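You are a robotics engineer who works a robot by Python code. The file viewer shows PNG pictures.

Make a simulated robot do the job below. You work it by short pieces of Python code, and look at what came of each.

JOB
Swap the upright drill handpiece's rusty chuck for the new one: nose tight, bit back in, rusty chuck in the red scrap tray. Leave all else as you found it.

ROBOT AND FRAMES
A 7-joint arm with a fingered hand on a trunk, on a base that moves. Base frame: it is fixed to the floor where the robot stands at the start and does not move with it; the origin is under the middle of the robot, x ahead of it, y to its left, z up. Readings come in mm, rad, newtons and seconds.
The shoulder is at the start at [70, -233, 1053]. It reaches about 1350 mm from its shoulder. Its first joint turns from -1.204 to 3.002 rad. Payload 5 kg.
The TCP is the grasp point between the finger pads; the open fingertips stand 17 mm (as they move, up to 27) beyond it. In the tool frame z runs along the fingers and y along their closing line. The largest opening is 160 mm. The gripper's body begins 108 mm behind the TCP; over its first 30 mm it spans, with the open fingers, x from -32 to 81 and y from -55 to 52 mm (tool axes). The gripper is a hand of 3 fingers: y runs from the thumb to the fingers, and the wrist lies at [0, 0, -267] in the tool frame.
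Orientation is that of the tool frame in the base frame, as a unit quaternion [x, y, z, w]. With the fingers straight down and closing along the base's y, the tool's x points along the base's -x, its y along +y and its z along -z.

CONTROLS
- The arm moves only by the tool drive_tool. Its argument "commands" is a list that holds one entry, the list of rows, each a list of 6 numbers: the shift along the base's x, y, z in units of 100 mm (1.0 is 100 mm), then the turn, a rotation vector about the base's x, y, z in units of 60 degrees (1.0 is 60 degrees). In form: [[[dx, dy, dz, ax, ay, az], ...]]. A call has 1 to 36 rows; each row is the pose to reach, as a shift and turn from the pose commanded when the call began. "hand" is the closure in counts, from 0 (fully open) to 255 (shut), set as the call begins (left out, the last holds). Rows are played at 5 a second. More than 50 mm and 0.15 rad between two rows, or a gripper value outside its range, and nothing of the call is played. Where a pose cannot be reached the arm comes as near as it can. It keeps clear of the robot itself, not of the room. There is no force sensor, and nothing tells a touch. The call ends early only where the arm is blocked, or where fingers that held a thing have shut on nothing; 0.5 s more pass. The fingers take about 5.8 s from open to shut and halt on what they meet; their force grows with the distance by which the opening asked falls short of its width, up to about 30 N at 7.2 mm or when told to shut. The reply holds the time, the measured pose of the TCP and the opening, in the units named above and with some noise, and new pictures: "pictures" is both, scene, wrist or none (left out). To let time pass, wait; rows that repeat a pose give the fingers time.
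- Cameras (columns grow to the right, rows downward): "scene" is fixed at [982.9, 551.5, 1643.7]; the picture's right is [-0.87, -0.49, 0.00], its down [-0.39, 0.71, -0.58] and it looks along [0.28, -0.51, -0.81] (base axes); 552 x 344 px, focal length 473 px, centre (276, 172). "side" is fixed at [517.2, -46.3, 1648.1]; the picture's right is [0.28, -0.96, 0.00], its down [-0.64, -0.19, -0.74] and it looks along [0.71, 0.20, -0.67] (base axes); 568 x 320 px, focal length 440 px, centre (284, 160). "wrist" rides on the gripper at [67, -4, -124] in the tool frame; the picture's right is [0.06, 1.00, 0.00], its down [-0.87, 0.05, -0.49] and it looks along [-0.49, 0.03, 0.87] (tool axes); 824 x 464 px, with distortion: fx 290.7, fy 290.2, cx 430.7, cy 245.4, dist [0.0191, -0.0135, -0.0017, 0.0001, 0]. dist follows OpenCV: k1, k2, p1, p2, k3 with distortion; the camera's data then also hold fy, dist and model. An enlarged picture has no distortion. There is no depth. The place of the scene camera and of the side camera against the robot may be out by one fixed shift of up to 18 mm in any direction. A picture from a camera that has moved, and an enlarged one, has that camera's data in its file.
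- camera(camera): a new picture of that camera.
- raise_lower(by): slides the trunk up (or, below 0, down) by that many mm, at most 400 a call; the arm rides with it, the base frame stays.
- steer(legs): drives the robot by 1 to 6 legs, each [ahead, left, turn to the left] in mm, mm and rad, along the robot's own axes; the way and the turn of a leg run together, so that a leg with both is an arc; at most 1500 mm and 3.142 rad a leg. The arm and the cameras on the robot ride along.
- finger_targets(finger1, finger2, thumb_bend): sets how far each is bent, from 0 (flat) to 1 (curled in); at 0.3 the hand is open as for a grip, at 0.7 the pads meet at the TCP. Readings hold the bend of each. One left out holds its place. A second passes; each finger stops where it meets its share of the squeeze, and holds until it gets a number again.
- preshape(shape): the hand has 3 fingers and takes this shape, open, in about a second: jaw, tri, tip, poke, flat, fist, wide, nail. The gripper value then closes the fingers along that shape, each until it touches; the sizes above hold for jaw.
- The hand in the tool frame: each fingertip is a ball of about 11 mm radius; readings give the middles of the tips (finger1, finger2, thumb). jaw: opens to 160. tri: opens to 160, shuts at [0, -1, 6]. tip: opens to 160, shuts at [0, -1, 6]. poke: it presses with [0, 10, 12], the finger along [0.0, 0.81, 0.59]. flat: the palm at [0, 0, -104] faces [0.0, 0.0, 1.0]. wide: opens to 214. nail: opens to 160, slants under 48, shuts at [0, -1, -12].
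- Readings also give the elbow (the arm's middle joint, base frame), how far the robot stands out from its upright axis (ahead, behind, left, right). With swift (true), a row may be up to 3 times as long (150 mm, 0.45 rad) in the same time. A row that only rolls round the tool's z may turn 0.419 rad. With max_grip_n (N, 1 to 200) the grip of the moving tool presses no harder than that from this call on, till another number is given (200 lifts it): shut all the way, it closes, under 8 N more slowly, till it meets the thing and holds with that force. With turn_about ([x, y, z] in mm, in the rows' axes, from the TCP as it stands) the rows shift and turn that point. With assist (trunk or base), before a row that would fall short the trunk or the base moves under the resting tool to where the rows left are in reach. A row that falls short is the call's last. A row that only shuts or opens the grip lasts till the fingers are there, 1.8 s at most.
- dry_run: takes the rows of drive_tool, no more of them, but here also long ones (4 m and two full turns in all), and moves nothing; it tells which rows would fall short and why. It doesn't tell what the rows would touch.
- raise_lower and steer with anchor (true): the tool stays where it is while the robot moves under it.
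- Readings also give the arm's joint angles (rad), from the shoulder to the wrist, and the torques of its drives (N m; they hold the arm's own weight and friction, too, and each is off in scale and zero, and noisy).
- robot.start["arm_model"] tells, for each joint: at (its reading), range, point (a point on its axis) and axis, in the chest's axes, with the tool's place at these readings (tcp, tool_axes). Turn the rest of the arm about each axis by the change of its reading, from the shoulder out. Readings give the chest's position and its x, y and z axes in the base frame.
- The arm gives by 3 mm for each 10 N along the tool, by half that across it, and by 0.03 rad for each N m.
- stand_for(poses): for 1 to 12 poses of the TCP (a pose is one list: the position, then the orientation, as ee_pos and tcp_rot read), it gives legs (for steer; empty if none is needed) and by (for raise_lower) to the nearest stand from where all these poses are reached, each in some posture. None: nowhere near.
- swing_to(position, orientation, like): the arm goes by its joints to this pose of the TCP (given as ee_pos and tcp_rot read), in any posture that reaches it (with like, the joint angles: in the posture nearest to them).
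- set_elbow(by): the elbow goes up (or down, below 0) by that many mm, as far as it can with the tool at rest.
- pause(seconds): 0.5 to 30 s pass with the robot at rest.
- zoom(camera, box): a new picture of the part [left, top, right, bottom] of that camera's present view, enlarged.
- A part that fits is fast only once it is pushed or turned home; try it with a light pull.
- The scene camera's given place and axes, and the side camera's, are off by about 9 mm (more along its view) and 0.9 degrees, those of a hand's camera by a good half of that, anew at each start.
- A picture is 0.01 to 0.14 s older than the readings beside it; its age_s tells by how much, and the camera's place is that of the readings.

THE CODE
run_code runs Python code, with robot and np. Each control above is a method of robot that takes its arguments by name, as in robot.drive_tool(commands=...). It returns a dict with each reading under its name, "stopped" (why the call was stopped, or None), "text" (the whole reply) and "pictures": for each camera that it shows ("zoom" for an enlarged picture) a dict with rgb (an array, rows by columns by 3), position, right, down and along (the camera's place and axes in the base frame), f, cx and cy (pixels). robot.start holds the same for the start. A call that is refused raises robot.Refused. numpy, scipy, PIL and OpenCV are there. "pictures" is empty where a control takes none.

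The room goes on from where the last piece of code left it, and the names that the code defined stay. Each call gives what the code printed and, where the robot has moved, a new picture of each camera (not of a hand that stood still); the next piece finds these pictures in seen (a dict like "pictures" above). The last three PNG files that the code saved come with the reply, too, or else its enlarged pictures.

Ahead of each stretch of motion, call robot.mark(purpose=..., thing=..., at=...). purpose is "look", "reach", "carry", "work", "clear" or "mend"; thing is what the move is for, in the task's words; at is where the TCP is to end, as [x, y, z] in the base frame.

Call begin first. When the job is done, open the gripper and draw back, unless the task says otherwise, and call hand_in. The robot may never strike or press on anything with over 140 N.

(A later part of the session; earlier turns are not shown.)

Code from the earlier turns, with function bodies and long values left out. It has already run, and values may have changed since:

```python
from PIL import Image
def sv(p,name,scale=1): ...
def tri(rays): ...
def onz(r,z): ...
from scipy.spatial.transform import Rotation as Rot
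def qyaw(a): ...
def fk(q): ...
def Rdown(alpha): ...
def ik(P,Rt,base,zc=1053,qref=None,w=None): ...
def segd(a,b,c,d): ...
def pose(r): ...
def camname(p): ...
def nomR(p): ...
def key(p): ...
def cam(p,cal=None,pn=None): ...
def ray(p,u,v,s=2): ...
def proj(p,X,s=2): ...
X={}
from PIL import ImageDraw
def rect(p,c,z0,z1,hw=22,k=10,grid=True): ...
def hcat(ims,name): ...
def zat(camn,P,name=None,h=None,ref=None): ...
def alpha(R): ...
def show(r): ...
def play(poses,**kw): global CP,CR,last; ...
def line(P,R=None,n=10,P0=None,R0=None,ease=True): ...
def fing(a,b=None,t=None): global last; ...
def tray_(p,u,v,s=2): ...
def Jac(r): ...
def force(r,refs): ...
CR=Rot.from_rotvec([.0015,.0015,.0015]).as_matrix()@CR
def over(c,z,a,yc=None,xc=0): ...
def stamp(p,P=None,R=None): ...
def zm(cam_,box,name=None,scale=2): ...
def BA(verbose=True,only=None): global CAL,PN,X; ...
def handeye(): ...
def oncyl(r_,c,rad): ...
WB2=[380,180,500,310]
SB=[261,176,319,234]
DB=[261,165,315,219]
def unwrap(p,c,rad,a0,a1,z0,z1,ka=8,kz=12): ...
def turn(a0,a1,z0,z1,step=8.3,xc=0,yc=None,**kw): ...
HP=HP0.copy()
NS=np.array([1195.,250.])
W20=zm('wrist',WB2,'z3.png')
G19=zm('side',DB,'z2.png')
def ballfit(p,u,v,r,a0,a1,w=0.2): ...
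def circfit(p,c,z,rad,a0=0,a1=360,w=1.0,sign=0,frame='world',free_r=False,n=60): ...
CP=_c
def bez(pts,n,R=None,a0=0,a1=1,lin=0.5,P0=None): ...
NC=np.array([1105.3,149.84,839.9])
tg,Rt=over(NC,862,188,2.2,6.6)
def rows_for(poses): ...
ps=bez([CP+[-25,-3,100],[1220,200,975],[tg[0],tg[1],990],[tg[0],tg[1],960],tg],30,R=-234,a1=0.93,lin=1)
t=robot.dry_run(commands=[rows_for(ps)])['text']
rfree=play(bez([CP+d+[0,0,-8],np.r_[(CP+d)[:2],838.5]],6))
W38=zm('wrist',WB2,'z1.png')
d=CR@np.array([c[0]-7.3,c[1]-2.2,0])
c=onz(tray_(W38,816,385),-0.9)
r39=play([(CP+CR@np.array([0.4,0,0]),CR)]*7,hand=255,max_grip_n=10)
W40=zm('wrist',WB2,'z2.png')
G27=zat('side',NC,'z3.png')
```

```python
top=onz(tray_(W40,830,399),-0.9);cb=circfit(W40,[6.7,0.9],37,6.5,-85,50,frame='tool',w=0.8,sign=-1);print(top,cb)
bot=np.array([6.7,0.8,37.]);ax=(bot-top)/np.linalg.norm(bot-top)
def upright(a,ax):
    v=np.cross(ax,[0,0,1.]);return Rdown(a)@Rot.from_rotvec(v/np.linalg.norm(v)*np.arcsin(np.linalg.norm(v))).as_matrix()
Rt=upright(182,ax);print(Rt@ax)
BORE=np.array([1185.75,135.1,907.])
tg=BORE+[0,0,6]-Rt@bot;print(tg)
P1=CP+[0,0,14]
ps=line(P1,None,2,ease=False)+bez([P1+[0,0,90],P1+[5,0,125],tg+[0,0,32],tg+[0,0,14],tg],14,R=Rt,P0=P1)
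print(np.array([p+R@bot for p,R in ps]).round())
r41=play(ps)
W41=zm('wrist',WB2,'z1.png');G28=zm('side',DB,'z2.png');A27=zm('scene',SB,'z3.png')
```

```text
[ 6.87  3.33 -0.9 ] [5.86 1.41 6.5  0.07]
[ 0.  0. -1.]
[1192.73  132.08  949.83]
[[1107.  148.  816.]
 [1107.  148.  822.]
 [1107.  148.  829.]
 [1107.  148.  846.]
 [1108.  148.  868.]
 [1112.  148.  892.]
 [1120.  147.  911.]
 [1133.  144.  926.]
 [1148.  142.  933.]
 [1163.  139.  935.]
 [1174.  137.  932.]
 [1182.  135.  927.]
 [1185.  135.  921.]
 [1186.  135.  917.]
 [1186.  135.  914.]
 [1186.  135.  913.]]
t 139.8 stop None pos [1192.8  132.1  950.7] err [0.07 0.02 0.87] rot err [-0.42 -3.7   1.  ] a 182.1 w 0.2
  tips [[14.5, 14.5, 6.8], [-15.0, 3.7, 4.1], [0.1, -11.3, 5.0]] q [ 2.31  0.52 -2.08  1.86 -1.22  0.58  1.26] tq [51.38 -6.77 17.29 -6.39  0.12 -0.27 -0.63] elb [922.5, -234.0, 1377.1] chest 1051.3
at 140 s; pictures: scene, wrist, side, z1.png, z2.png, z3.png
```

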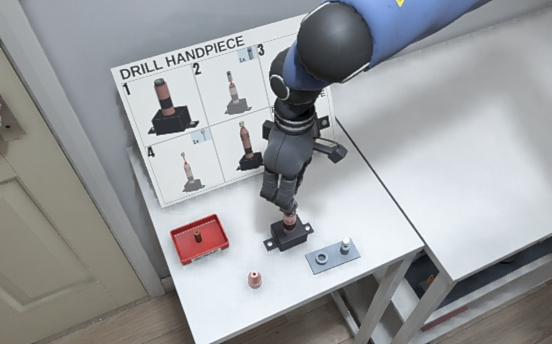

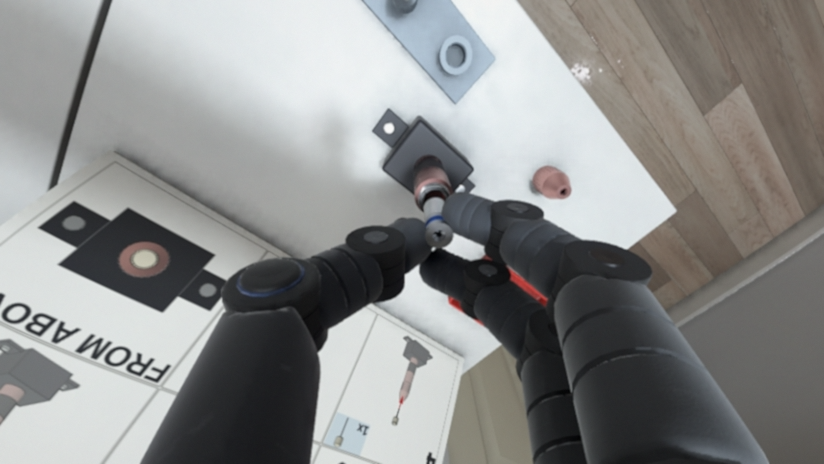

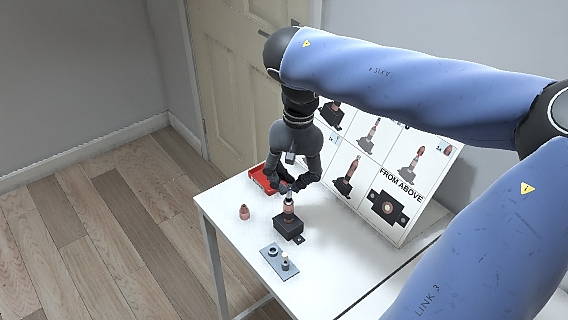

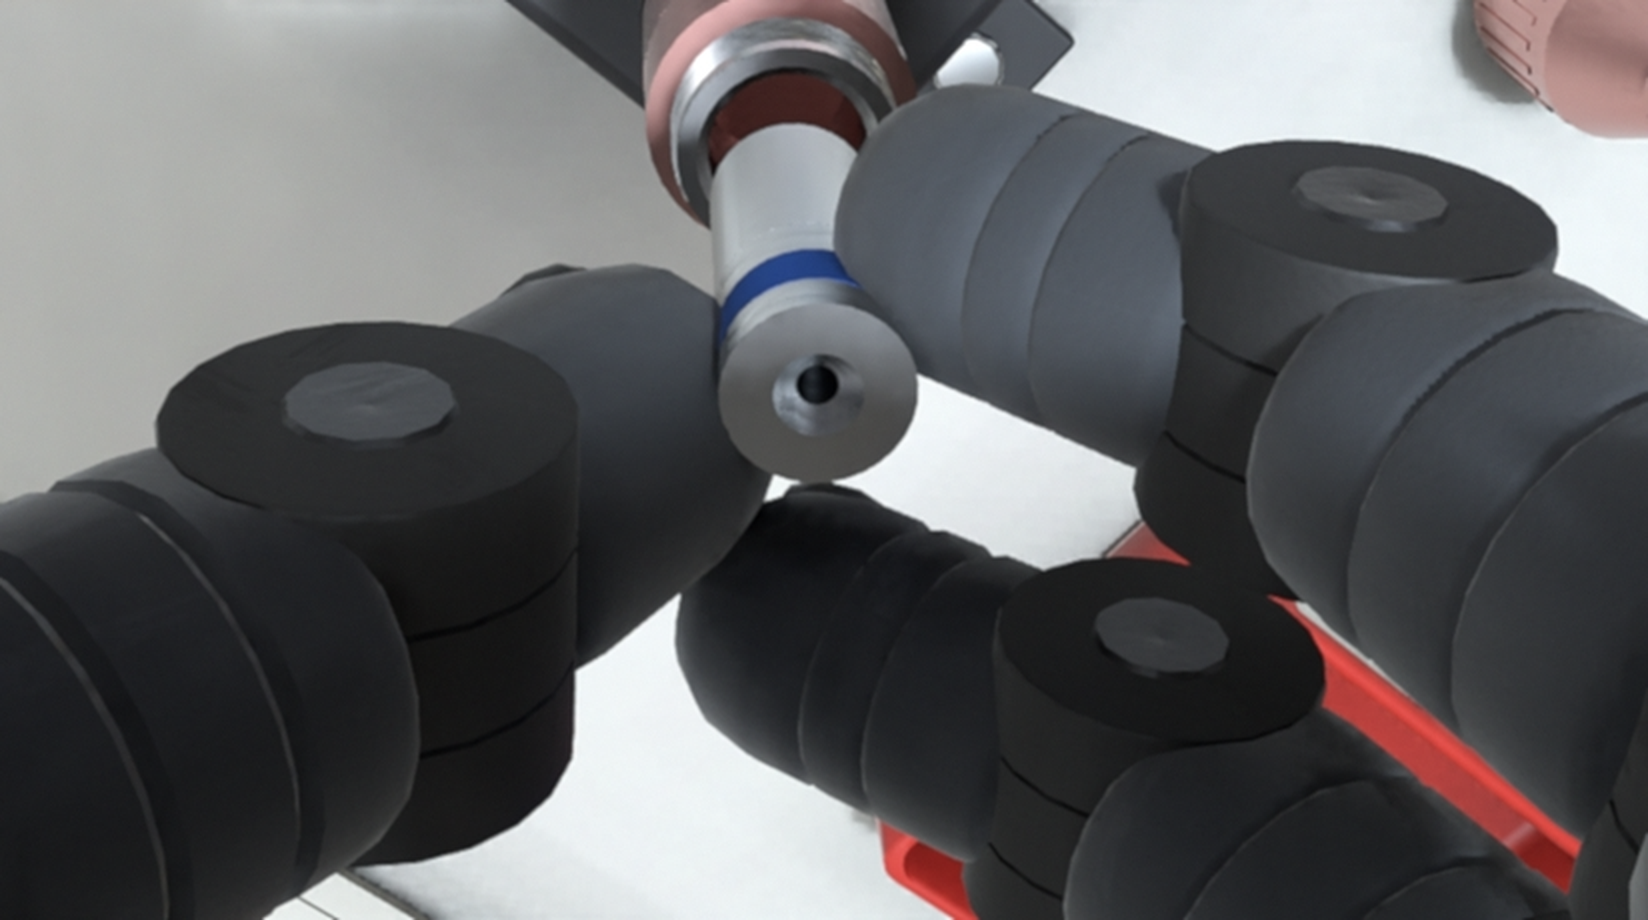

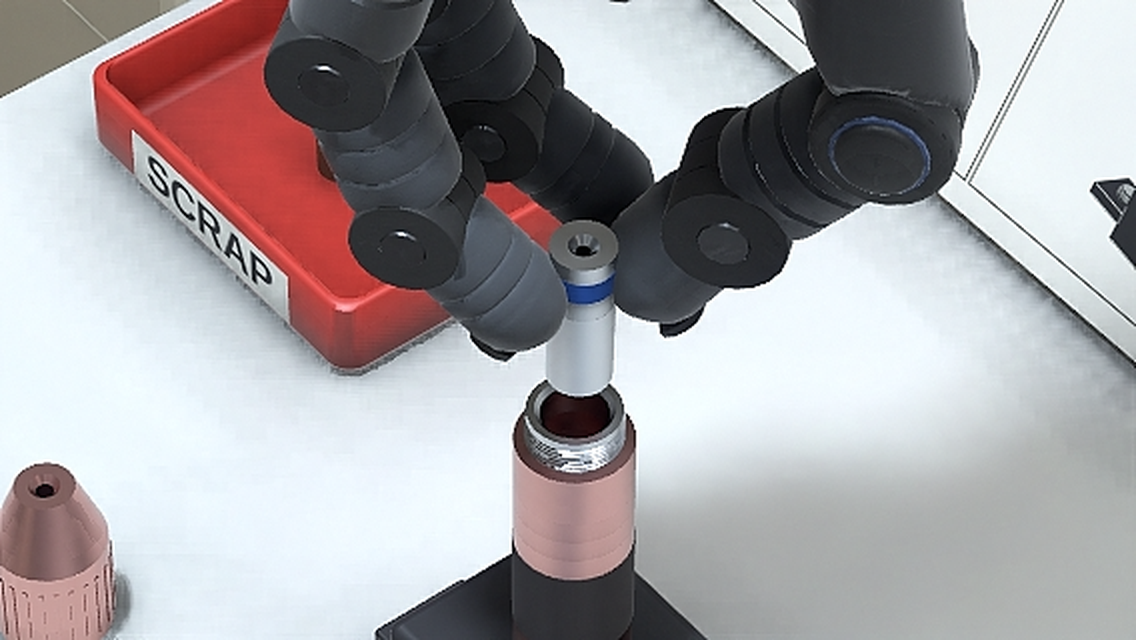

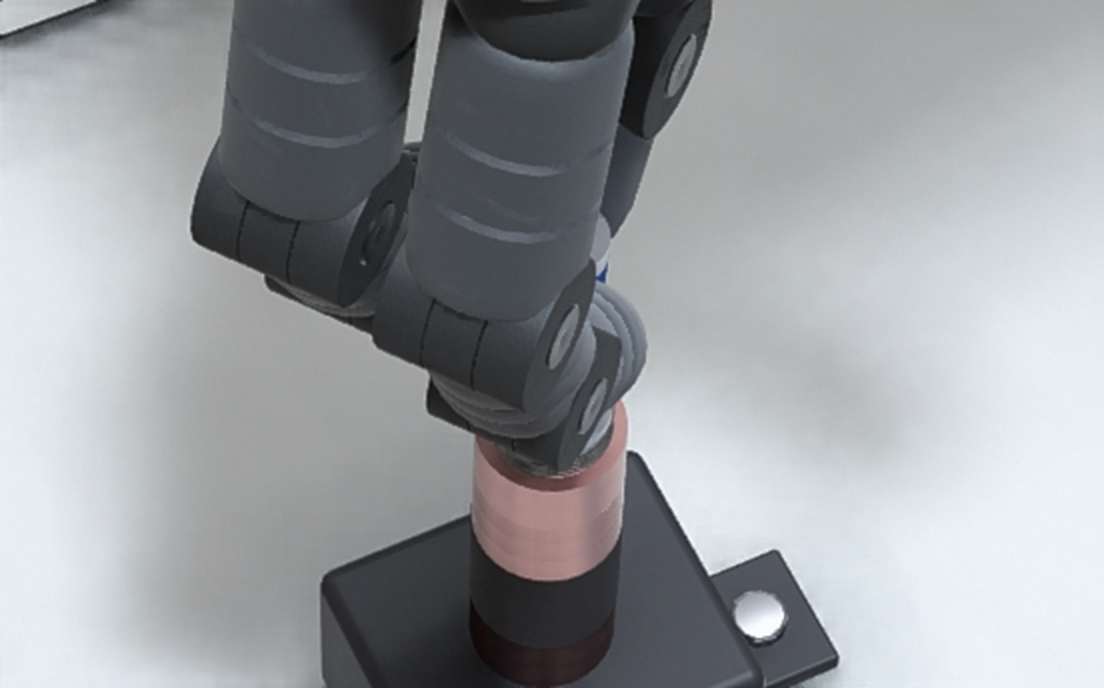

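```python
def drawc(p,circs,name,crop=None,k=4):
    im=Image.fromarray(np.asarray(p['rgb']).astype(np.uint8));im=im.resize((im.width*k,im.height*k),Image.LANCZOS);dr=ImageDraw.Draw(im)
    for c,z,r_ in circs:
        a=np.radians(np.arange(0,360,8));uv=proj(p,np.c_[c[0]+r_*np.cos(a),c[1]+r_*np.sin(a),np.full(len(a),z)],k)
        for u,v in uv: dr.ellipse([u-1,v-1,u+1,v+1],fill=(0,255,0))
    if crop: im=im.crop([x*k//2 for x in crop])
    if name: im.save(name)
    return im
bw=circfit(W41,BORE,899.6,12,215,290,w=1.5);sw=circfit(W41,bw,907,9.5,130,280,w=0.6);print('wrist body',bw,'stub',sw)
cw=circfit(W41,BORE+[1,-1,0],914,6.5,125,255,w=1.5,sign=-1);print('wrist chuck',cw)
cs_=circfit(G28,BORE+[1,-1,0],914,6.5,130,260,w=1.5,sign=-1);print('side chuck',cs_)
ss=circfit(G28,BORE,907,7.7,120,270,w=0.6,sign=1);print('side stub',ss)
def rayto(p,Q,shift=(0,0,0)):
    o=cam(p)[0];d=np.array(Q)-o;return o+np.array(shift),d/np.linalg.norm(d)
sh=np.r_[BORE[:2]-sw[:2],0]
B_=tri([rayto(W41,np.r_[cw[:2],914],sh),rayto(G28,np.r_[cs_[:2],914])]);o,d=ray(W41,818,395);T_=tri([(o+sh,d),ray(G28,583,245)]);print(B_,T_)
hcat([drawc(W41,[(bw,899.6,12),(sw,907,9.5),(sw,907,7.7),(cw,914,6.5)],None,[620,0,960,300]),drawc(G28,[(BORE,899.6,12),(BORE,907,9.5),(BORE,907,7.7),(cs_,914,6.5)],None,[500,345,650,495],k=8)],'z1.png')
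```

```text
wrist body [1185.32  135.52   12.      0.02] stub [1185.63  135.54    9.5     0.05]
wrist chuck [1186.62  135.24    6.5     0.03]
side chuck [1187.53  132.83    6.5     0.44]
side stub [1185.83  135.      7.7     0.07]
(array([1186.78,  133.72,  914.55]), array([1.05, 1.05])) (array([1183.66,  133.33,  954.83]), array([0.02, 0.02]))
at 140 s; pictures: z1.png
```

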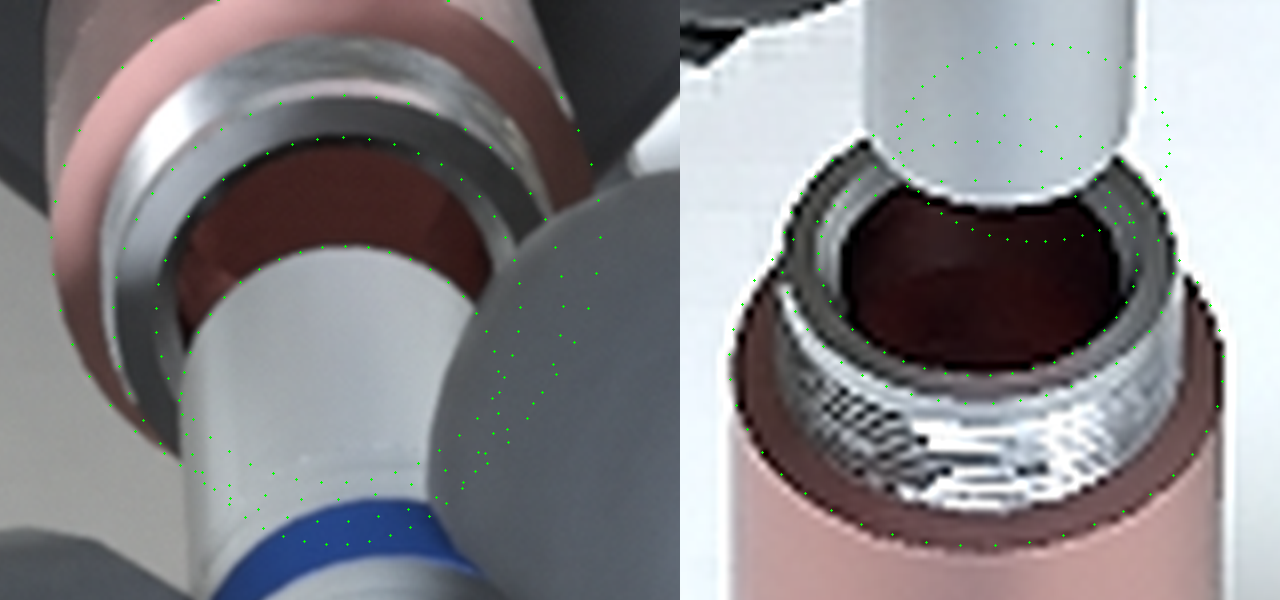

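```python
cs_=circfit(G28,onz(ray(G28,580,372),914),914,6.5,145,250,w=0.7,sign=-1);print('side chuck',cs_)
B_=tri([rayto(W41,np.r_[cw[:2],914],sh),rayto(G28,np.r_[cs_[:2],914])]);print(B_,T_,np.linalg.norm(B_[0]-T_[0]))
print(CR.T@(T_[0]-CP),CR.T@(B_[0]-CP),W41['raw']-W41['position'],circfit(W41,[7,2.5],-0.9,6.5,100,200,frame='tool',w=1,free_r=True))
print('hubs',[CR.T@(tri([ray(W41,*a),ray(G28,*b)])[0]-CP) for a,b in [((370,403),(722,243)),((1371,195),(398,248))]])
print('hubs before',[W40['tool'][1].T@(tri([ray(W40,*a),ray(G27,*b)])[0]-W40['tool'][0]) for a,b in [((375,406),(703,291)),((1379,195),(388,335))]])
print(proj(W41,X['bolt2']))
```

```text
side chuck [1189.21  135.18    6.5     0.08]
(array([1184.9 ,  134.16,  918.72]), array([0.13, 0.13])) (array([1183.66,  133.33,  954.83]), array([0.02, 0.02])) 36.13413001005991
[ 9.04  1.89 -4.84] [ 7.61  0.27 31.23] [-0.54 -0.71  0.59] [7.13 2.36 6.65 0.02]
hubs [array([ 13.42, -24.06, -17.7 ]), array([ 26.98,  32.86, -11.49])]
hubs before [array([ 13.74, -23.28, -17.61]), array([25.51, 34.52, -7.88])]
[964.71  75.78]
at 140 s; pictures: none, as the robot has not moved
```

```python
bt=CR.T@(B_[0]-CP);tt=CR.T@(T_[0]-CP);ax=(bt-tt)/np.linalg.norm(bt-tt);ax[0]*=0.7;ax/=np.linalg.norm(ax)
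Rt=upright(182,ax)
rfree=play(line(BORE+[0,0,2.5]-Rt@bt,Rt,5))
WB3=[385,160,485,270]
W42=zm('wrist',WB3,'z2.png');G29=zm('side',DB,'z3.png')
def meas_chuck(W,G,z):
    sw=circfit(W,circfit(W,BORE,899.6,12,150,280,w=1.2),907,9.5,130,280,w=0.6);sh=np.r_[BORE[:2]-sw[:2],0]
    cw=circfit(W,sw,z,6.5,135,235,w=1.2,sign=-1);cs_=circfit(G,BORE,z,6.5,150,240,w=1.2,sign=-1);print(sw,cw,cs_)
    B_=tri([rayto(W,np.r_[cw[:2],z],sh),rayto(G,np.r_[cs_[:2],z])]);print(B_,B_[0]-BORE)
    u,v=proj(W,BORE).astype(int)
    hcat([drawc(W,[(sw,907,9.5),(sw,907,7.7),(cw,z,6.5)],None,[u-190,v-170,u+190,v+170]),drawc(G,[(BORE,907,9.5),(BORE,907,7.7),(cs_,z,6.5)],None,[500,345,650,495],k=8)],'z1.png');return B_[0]
B2_=meas_chuck(W42,G29,909.5)
```

```text
t 141.1 stop None pos [1192.5  132.9  940.4] err [-1.77 -0.83 -0.07] rot err [3.51 1.52 3.11] a 182.2 w 0.2
  tips [[14.5, 14.5, 6.8], [-15.0, 3.7, 4.1], [0.1, -11.3, 5.0]] q [ 2.29  0.5  -2.09  1.84 -1.23  0.6   1.25] tq [51.34 -5.39 17.01 -6.85  0.16 -0.22 -0.4 ] elb [933.4, -219.0, 1377.4] chest 1051.3
[1186.33  135.16    9.5     0.12] [1185.93  135.78    6.5     0.01] [1184.65  134.78    6.5     0.07]
(array([1186.09,  135.53,  907.76]), array([0.35, 0.35])) [0.34 0.43 0.76]
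at 141 s; pictures: scene, wrist, side, z2.png, z3.png, z1.png
```

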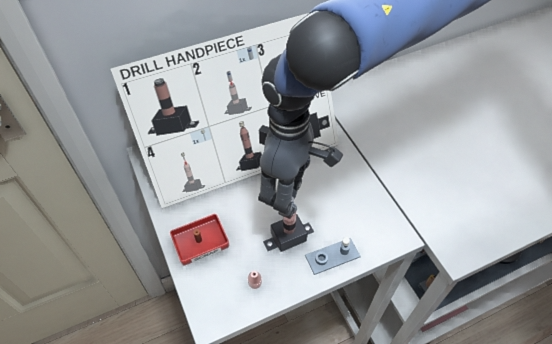

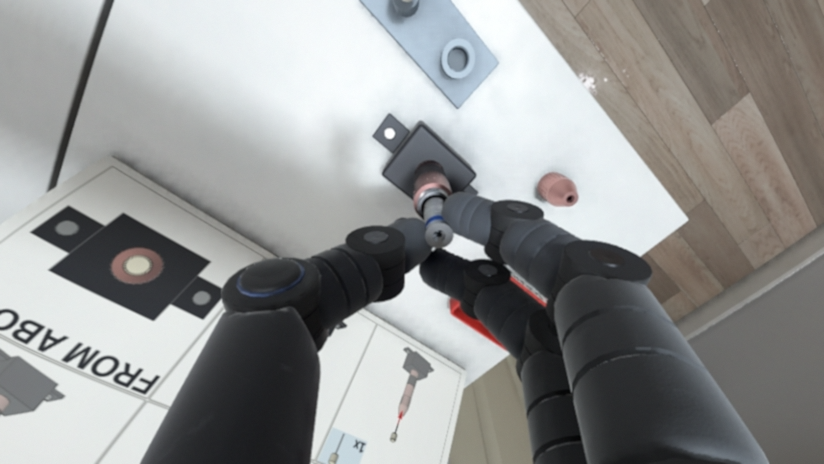

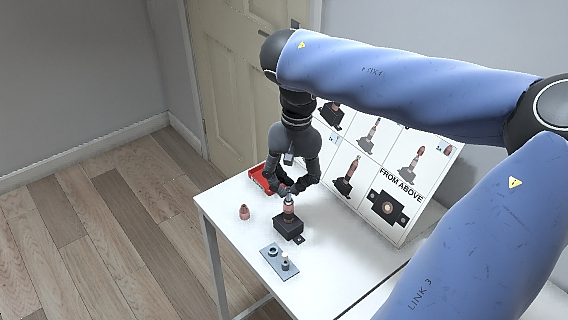

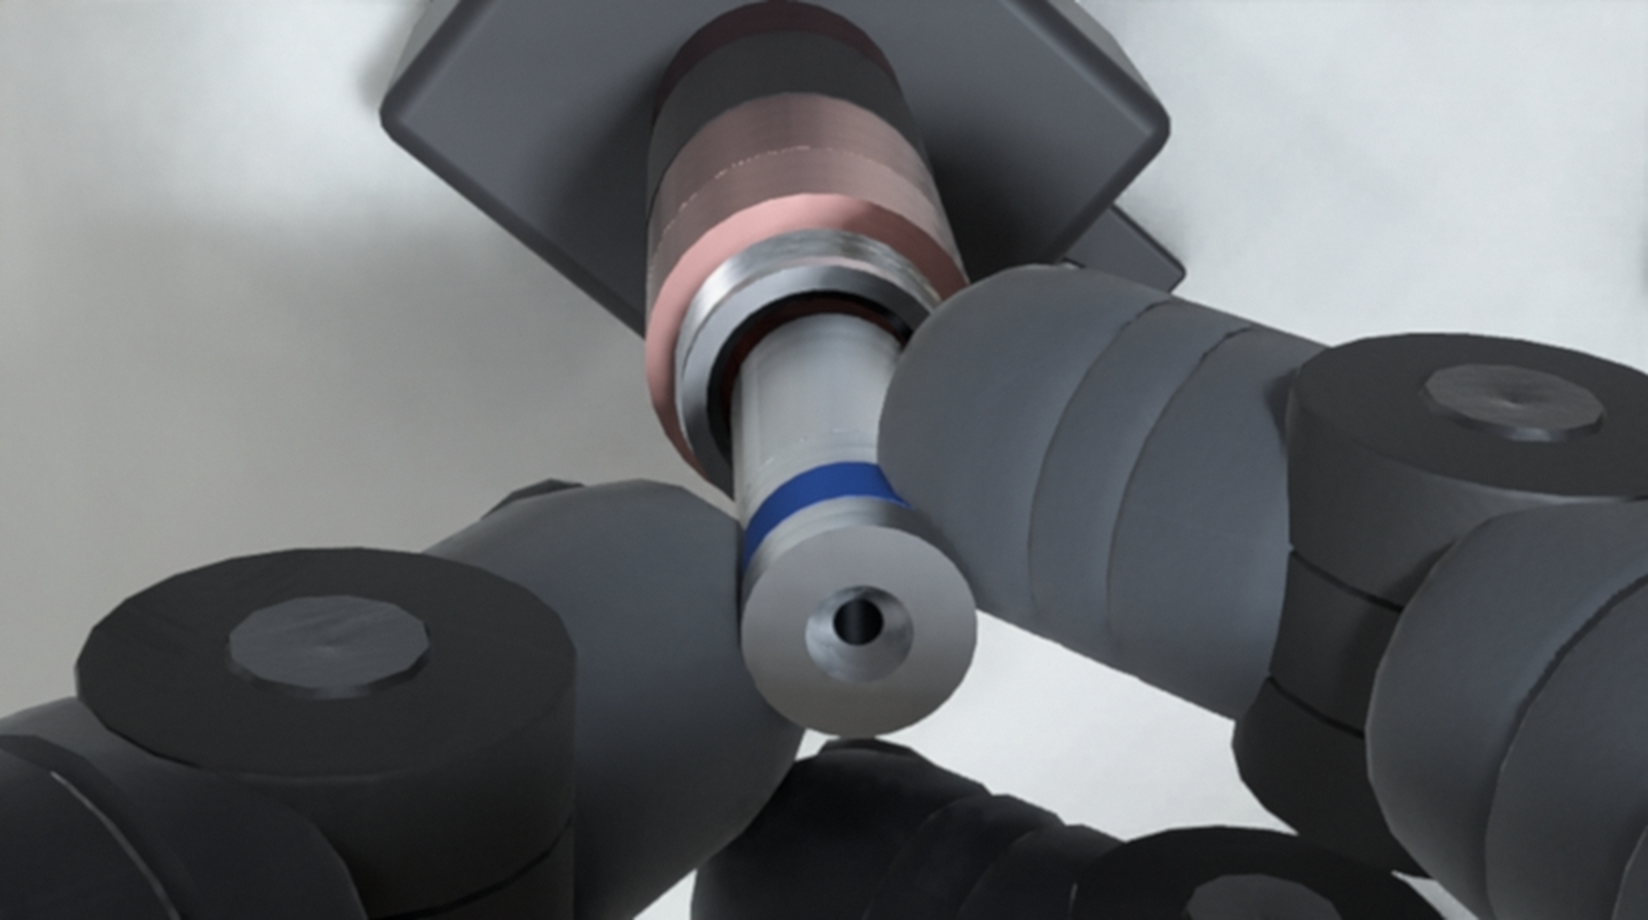

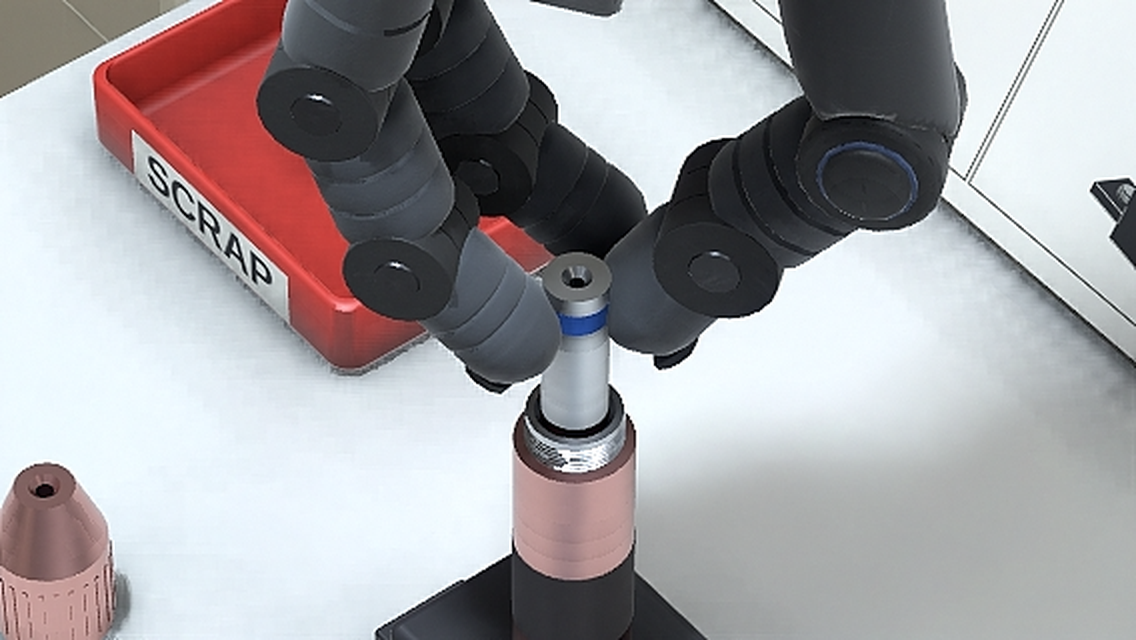

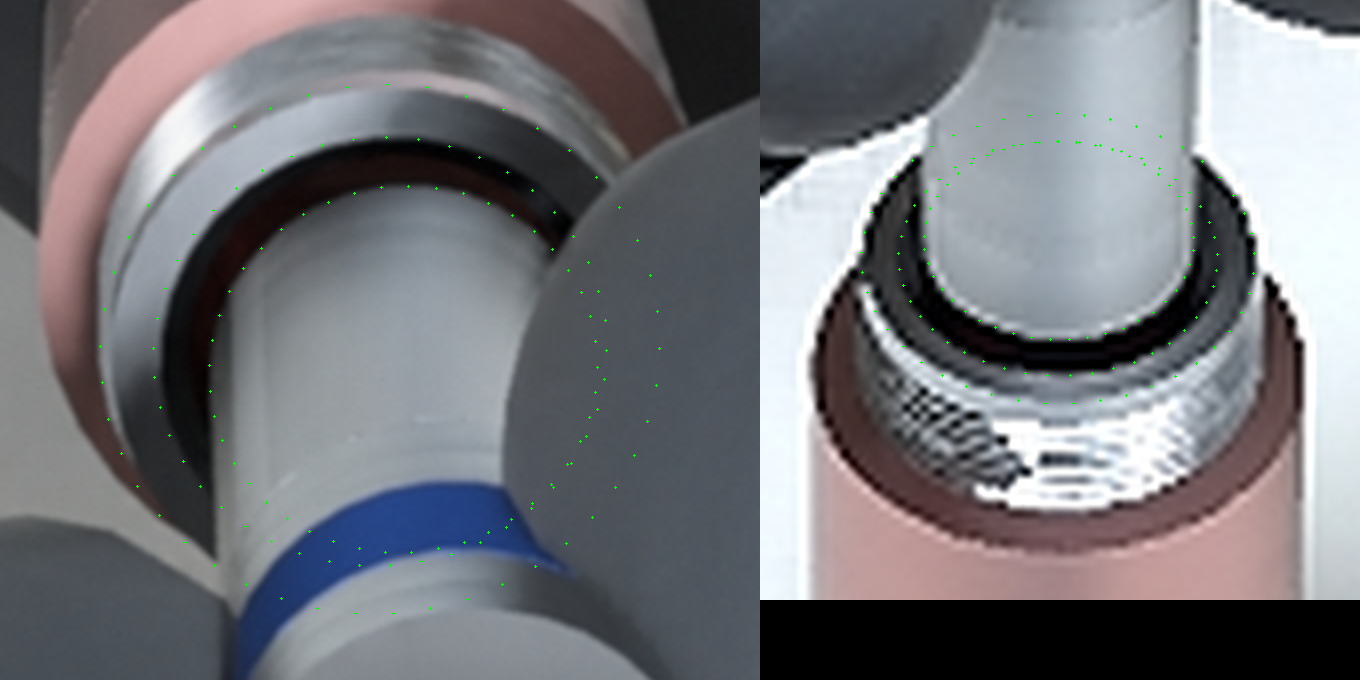

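```python
r43=play(line(CP+[0,0,-18.2],None,8));print(force(r43,[rfree]))
W43=zm('wrist',WB3,'z2.png');G30=zm('side',DB,'z3.png')
```

```text
t 142.8 stop None pos [1193.1  134.7  923.4] err [-1.17  0.97  1.13] rot err [3.51 1.52 3.11] a 182.2 w 0.1
  tips [[15.1, 12.5, 7.0], [-15.0, 3.7, 4.1], [0.1, -11.3, 5.0]] q [ 2.27  0.5  -2.09  1.85 -1.22  0.57  1.26] tq [51.3  -5.25 16.48 -7.04  0.18 -0.21 -0.46] elb [937.9, -222.4, 1364.4] chest 1051.3
[ 0.11 -0.01 -0.11]
at 143 s; pictures: scene, wrist, side, z2.png, z3.png
```

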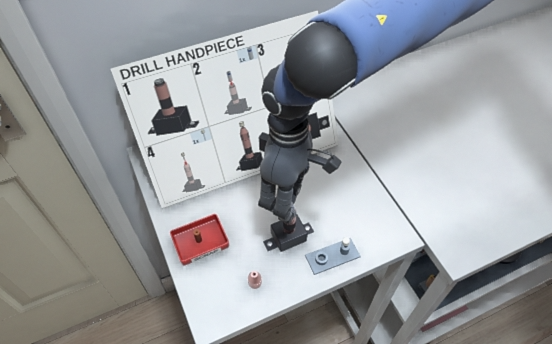

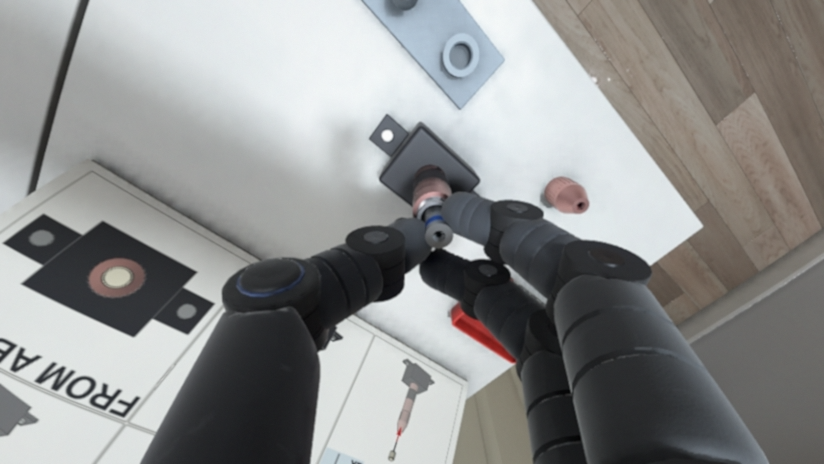

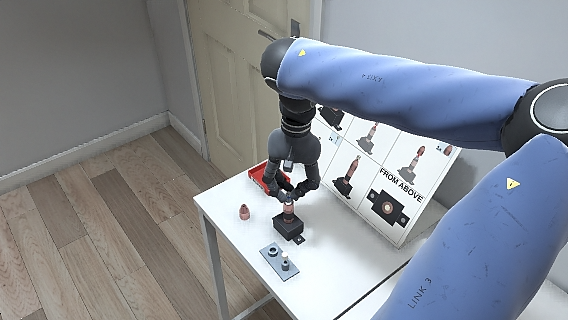

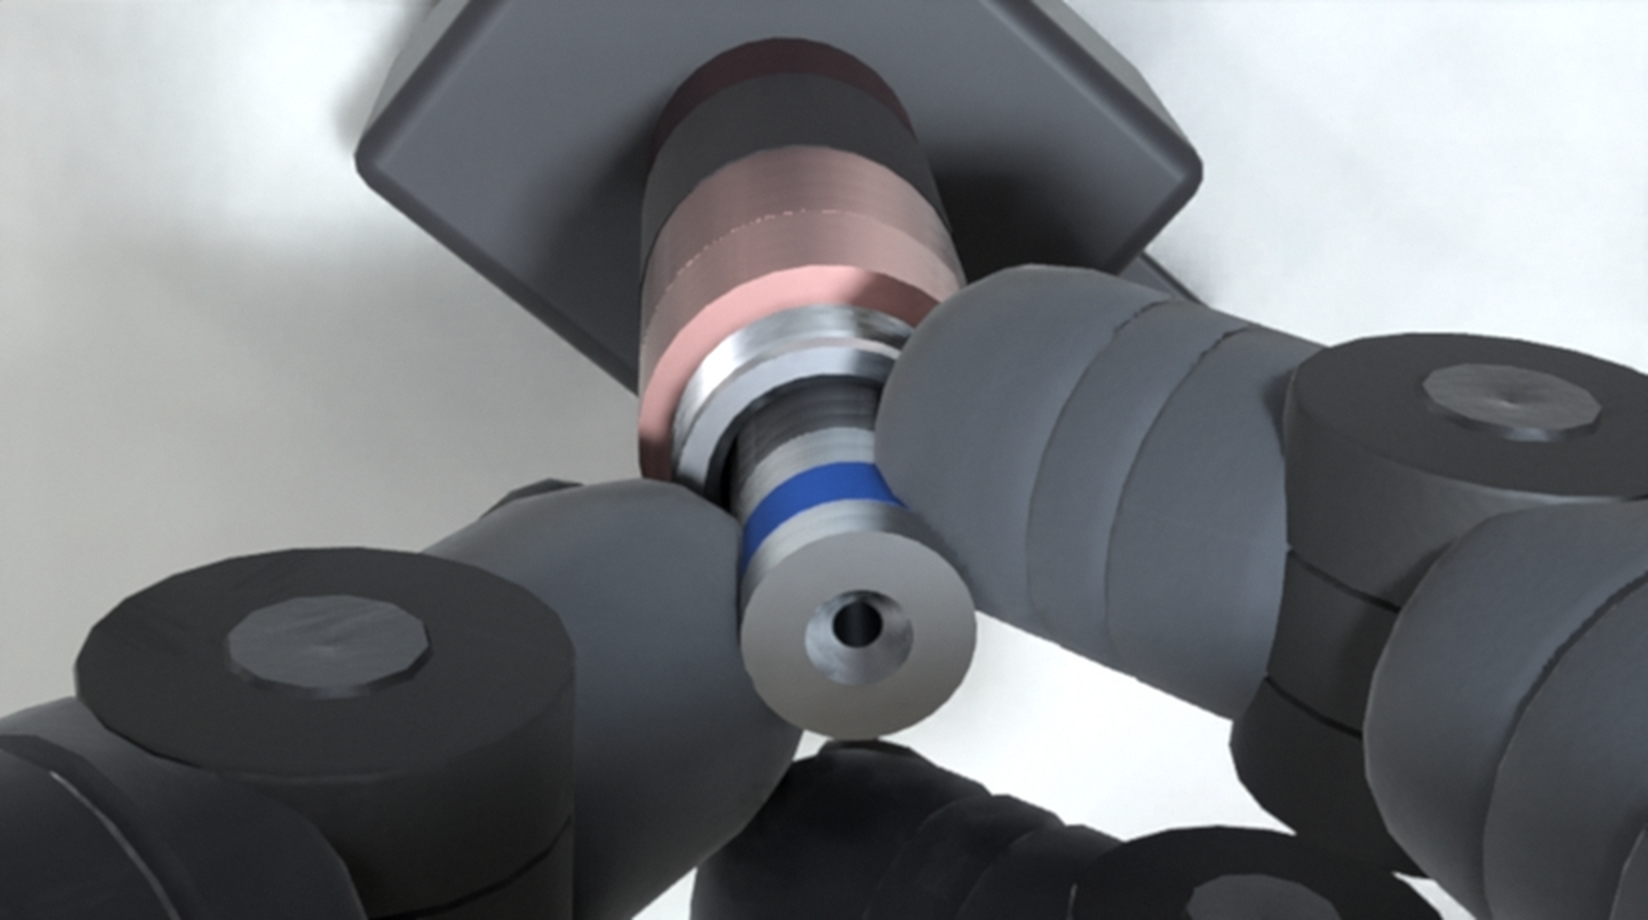

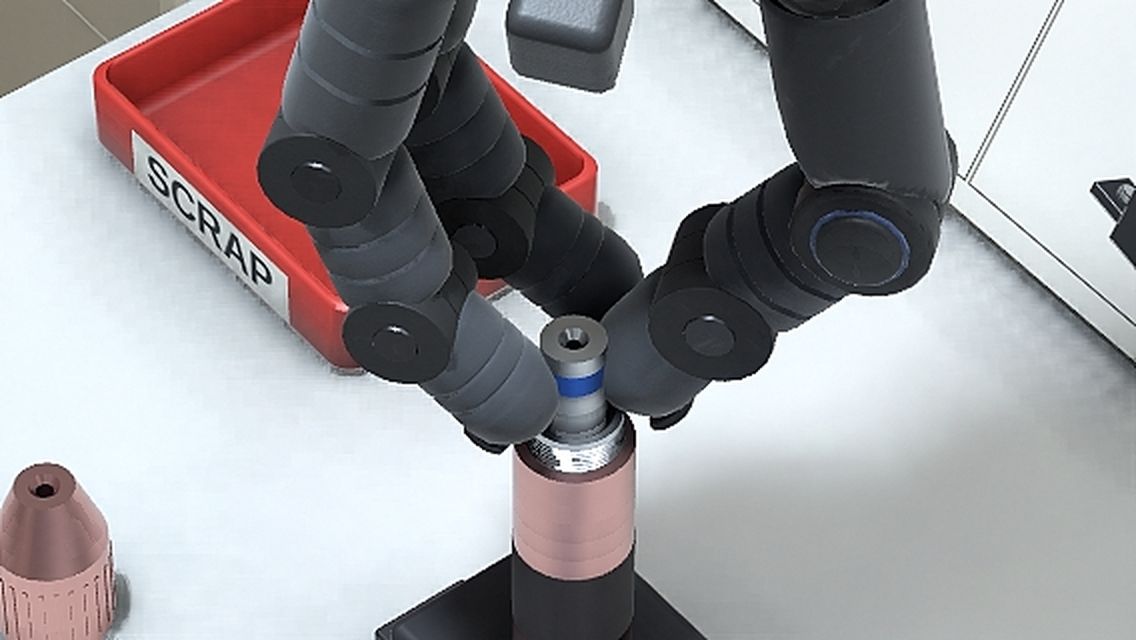

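```python
robot.mark(purpose='clear',thing='new chuck',at=(CP+[0,0,28]).tolist())
r44=play([(CP,CR)]*4+line(CP+[0,0,28],None,4,ease=False),hand=200)
G31=zm('side',DB,'z3.png')
hcat([rect(G19,HP,880,945),rect(G31,HP,880,945)],'z1.png')
N1=zat('scene',np.r_[NS,825],'z2.png')
```

```text
t 145.9 stop None pos [1196.3  133.7  950.6] err [ 2.03 -0.03  0.33] rot err [3.51 1.52 3.11] a 182.2 w 35.1
  tips [[14.9, 28.7, 6.5], [-15.4, 27.9, 5.8], [0.0, -28.8, 5.4]] q [ 2.31  0.5  -2.09  1.83 -1.24  0.61  1.24] tq [50.78 -5.06 15.93 -7.25  0.   -0.25 -0.6 ] elb [927.2, -218.2, 1379.6] chest 1051.7
at 146 s; pictures: scene, wrist, side, z3.png, z1.png, z2.png
```

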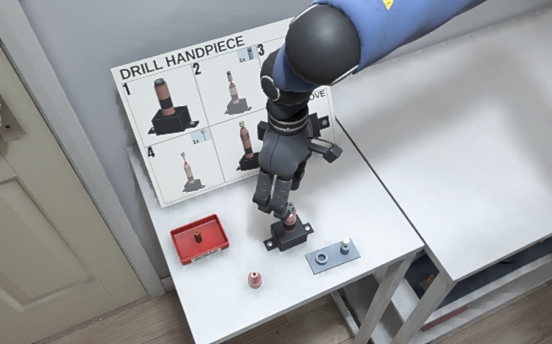

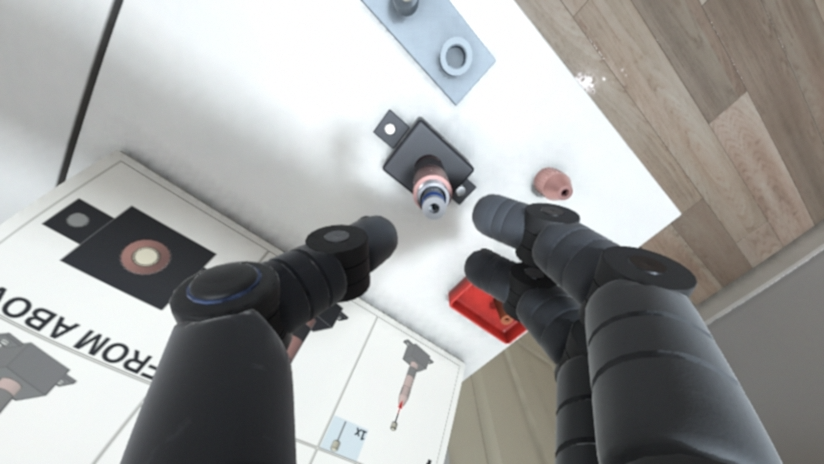

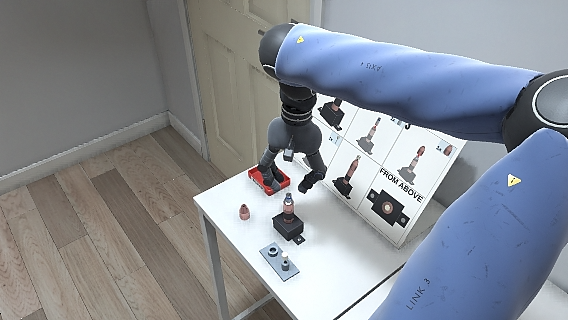

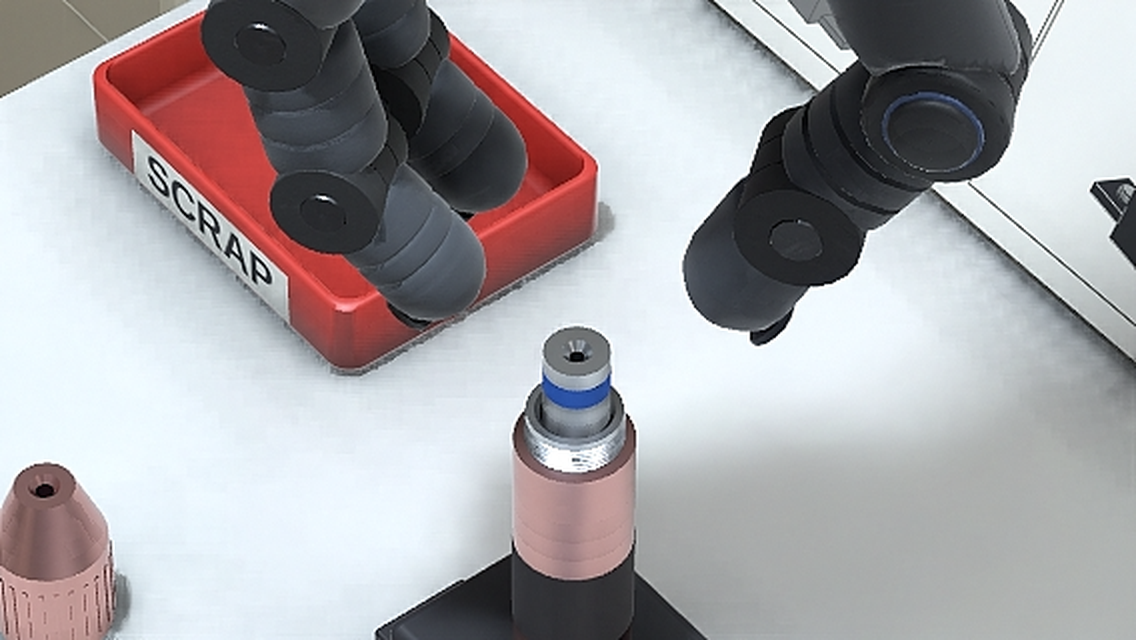

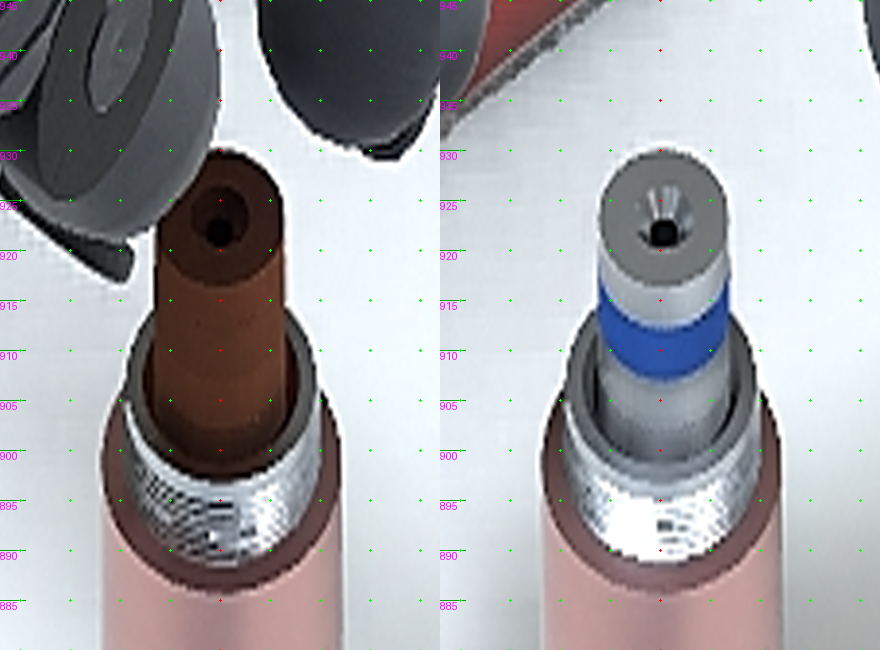

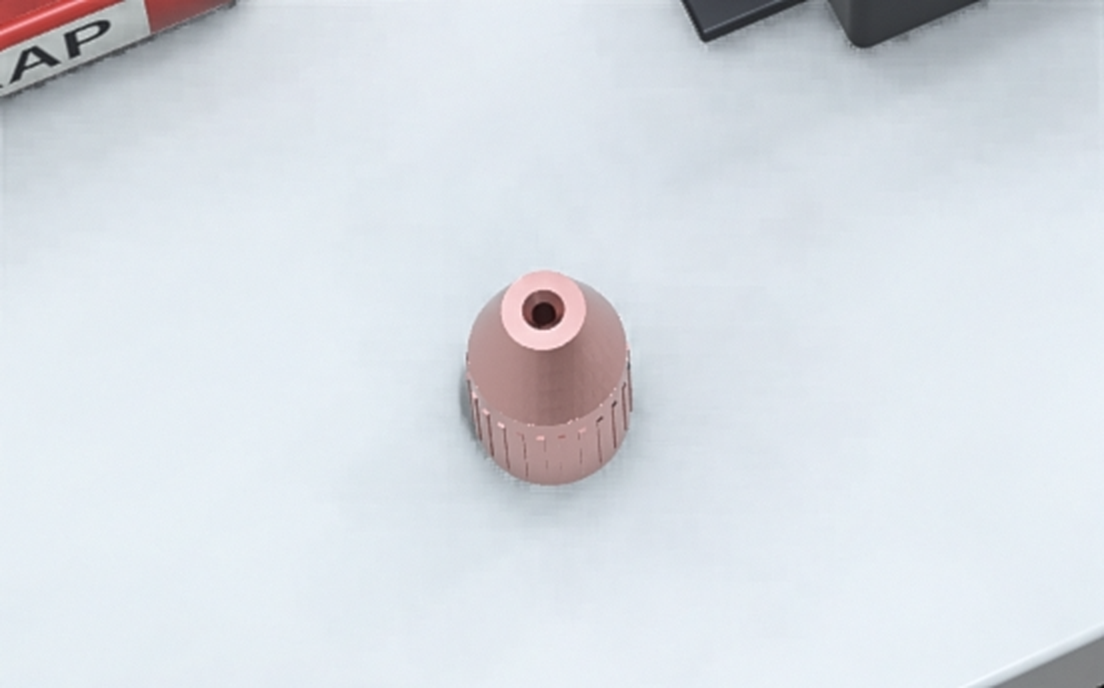

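```python
NT,e=tri([ray(N1,543,310),ray(G31,44,487)]);print(NT,e,tri([ray(N1,543,310),ray(G31,44,487),ray(W20,816,372)]))
tg,Rt=over(NT,846,64,3.0)
n=31;ps=bez([CP+[0,25,25],[tg[0],tg[1],985],[tg[0],tg[1],930],tg],n)
tilt=Rot.from_matrix(Rdown(182).T@CR).as_rotvec()
ps=[(p,Rdown(182+242*min(1,(i+1)/29))@Rot.from_rotvec(tilt*(1-min(1,(i+1)/29))).as_matrix()) for i,(p,_) in enumerate(ps)]
print(np.array([np.r_[p,alpha(R)] for p,R in ps[::3]]).round())
t=robot.dry_run(commands=[rows_for(ps)])['text'];print(t)
if t.startswith('every row'):
    robot.mark(purpose='reach',thing='nose',at=[tg[0],tg[1],820])
    r45=play(ps)
    W45=zm('wrist',WB2,'z1.png');G32=zat('side',np.r_[NS,825],'z2.png')
    print(circfit(W45,[0.6,3],CP[2]-NT[2],6.5,0,360,frame='tool',w=2,free_r=True))
```

```text
[1195.28  251.48  838.46] [0.36 0.36] (array([1195.23,  251.49,  838.51]), array([0.38, 0.33, 0.05]))
[[1194.  134.  951.  190.]
 [1194.  139.  955.  215.]
 [1194.  152.  961.  240.]
 [1194.  174.  967.  265.]
 [1193.  201.  966.  290.]
 [1193.  225.  955.  316.]
 [1193.  242.  934.  341.]
 [1193.  250.  906.    6.]
 [1193.  252.  877.   31.]
 [1193.  253.  855.   56.]
 [1193.  253.  846.   64.]]
every row is in reach
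fingertips at the last pose, as now bent (base frame): [[1224.0, 254.0, 840.0], [1211.0, 227.0, 840.0], [1166.0, 266.0, 841.0]]
t 152.3 stop None pos [1192.4  253.   847.2] err [-0.18  0.2   1.2 ] rot err [0.   0.   0.19] a 64.0 w 35.1
  tips [[14.9, 28.7, 6.5], [-15.4, 27.9, 5.8], [0.0, -28.8, 5.4]] q [ 2.33  0.2  -2.32  1.85 -0.84  0.56 -2.67] tq [51.93  4.45 13.03 -8.47  0.11 -0.22 -0.52] elb [957.7, -61.2, 1416.8] chest 1053.3
[0.46 1.9  6.5  0.02]
at 152 s; pictures: scene, wrist, side, z1.png, z2.png
```

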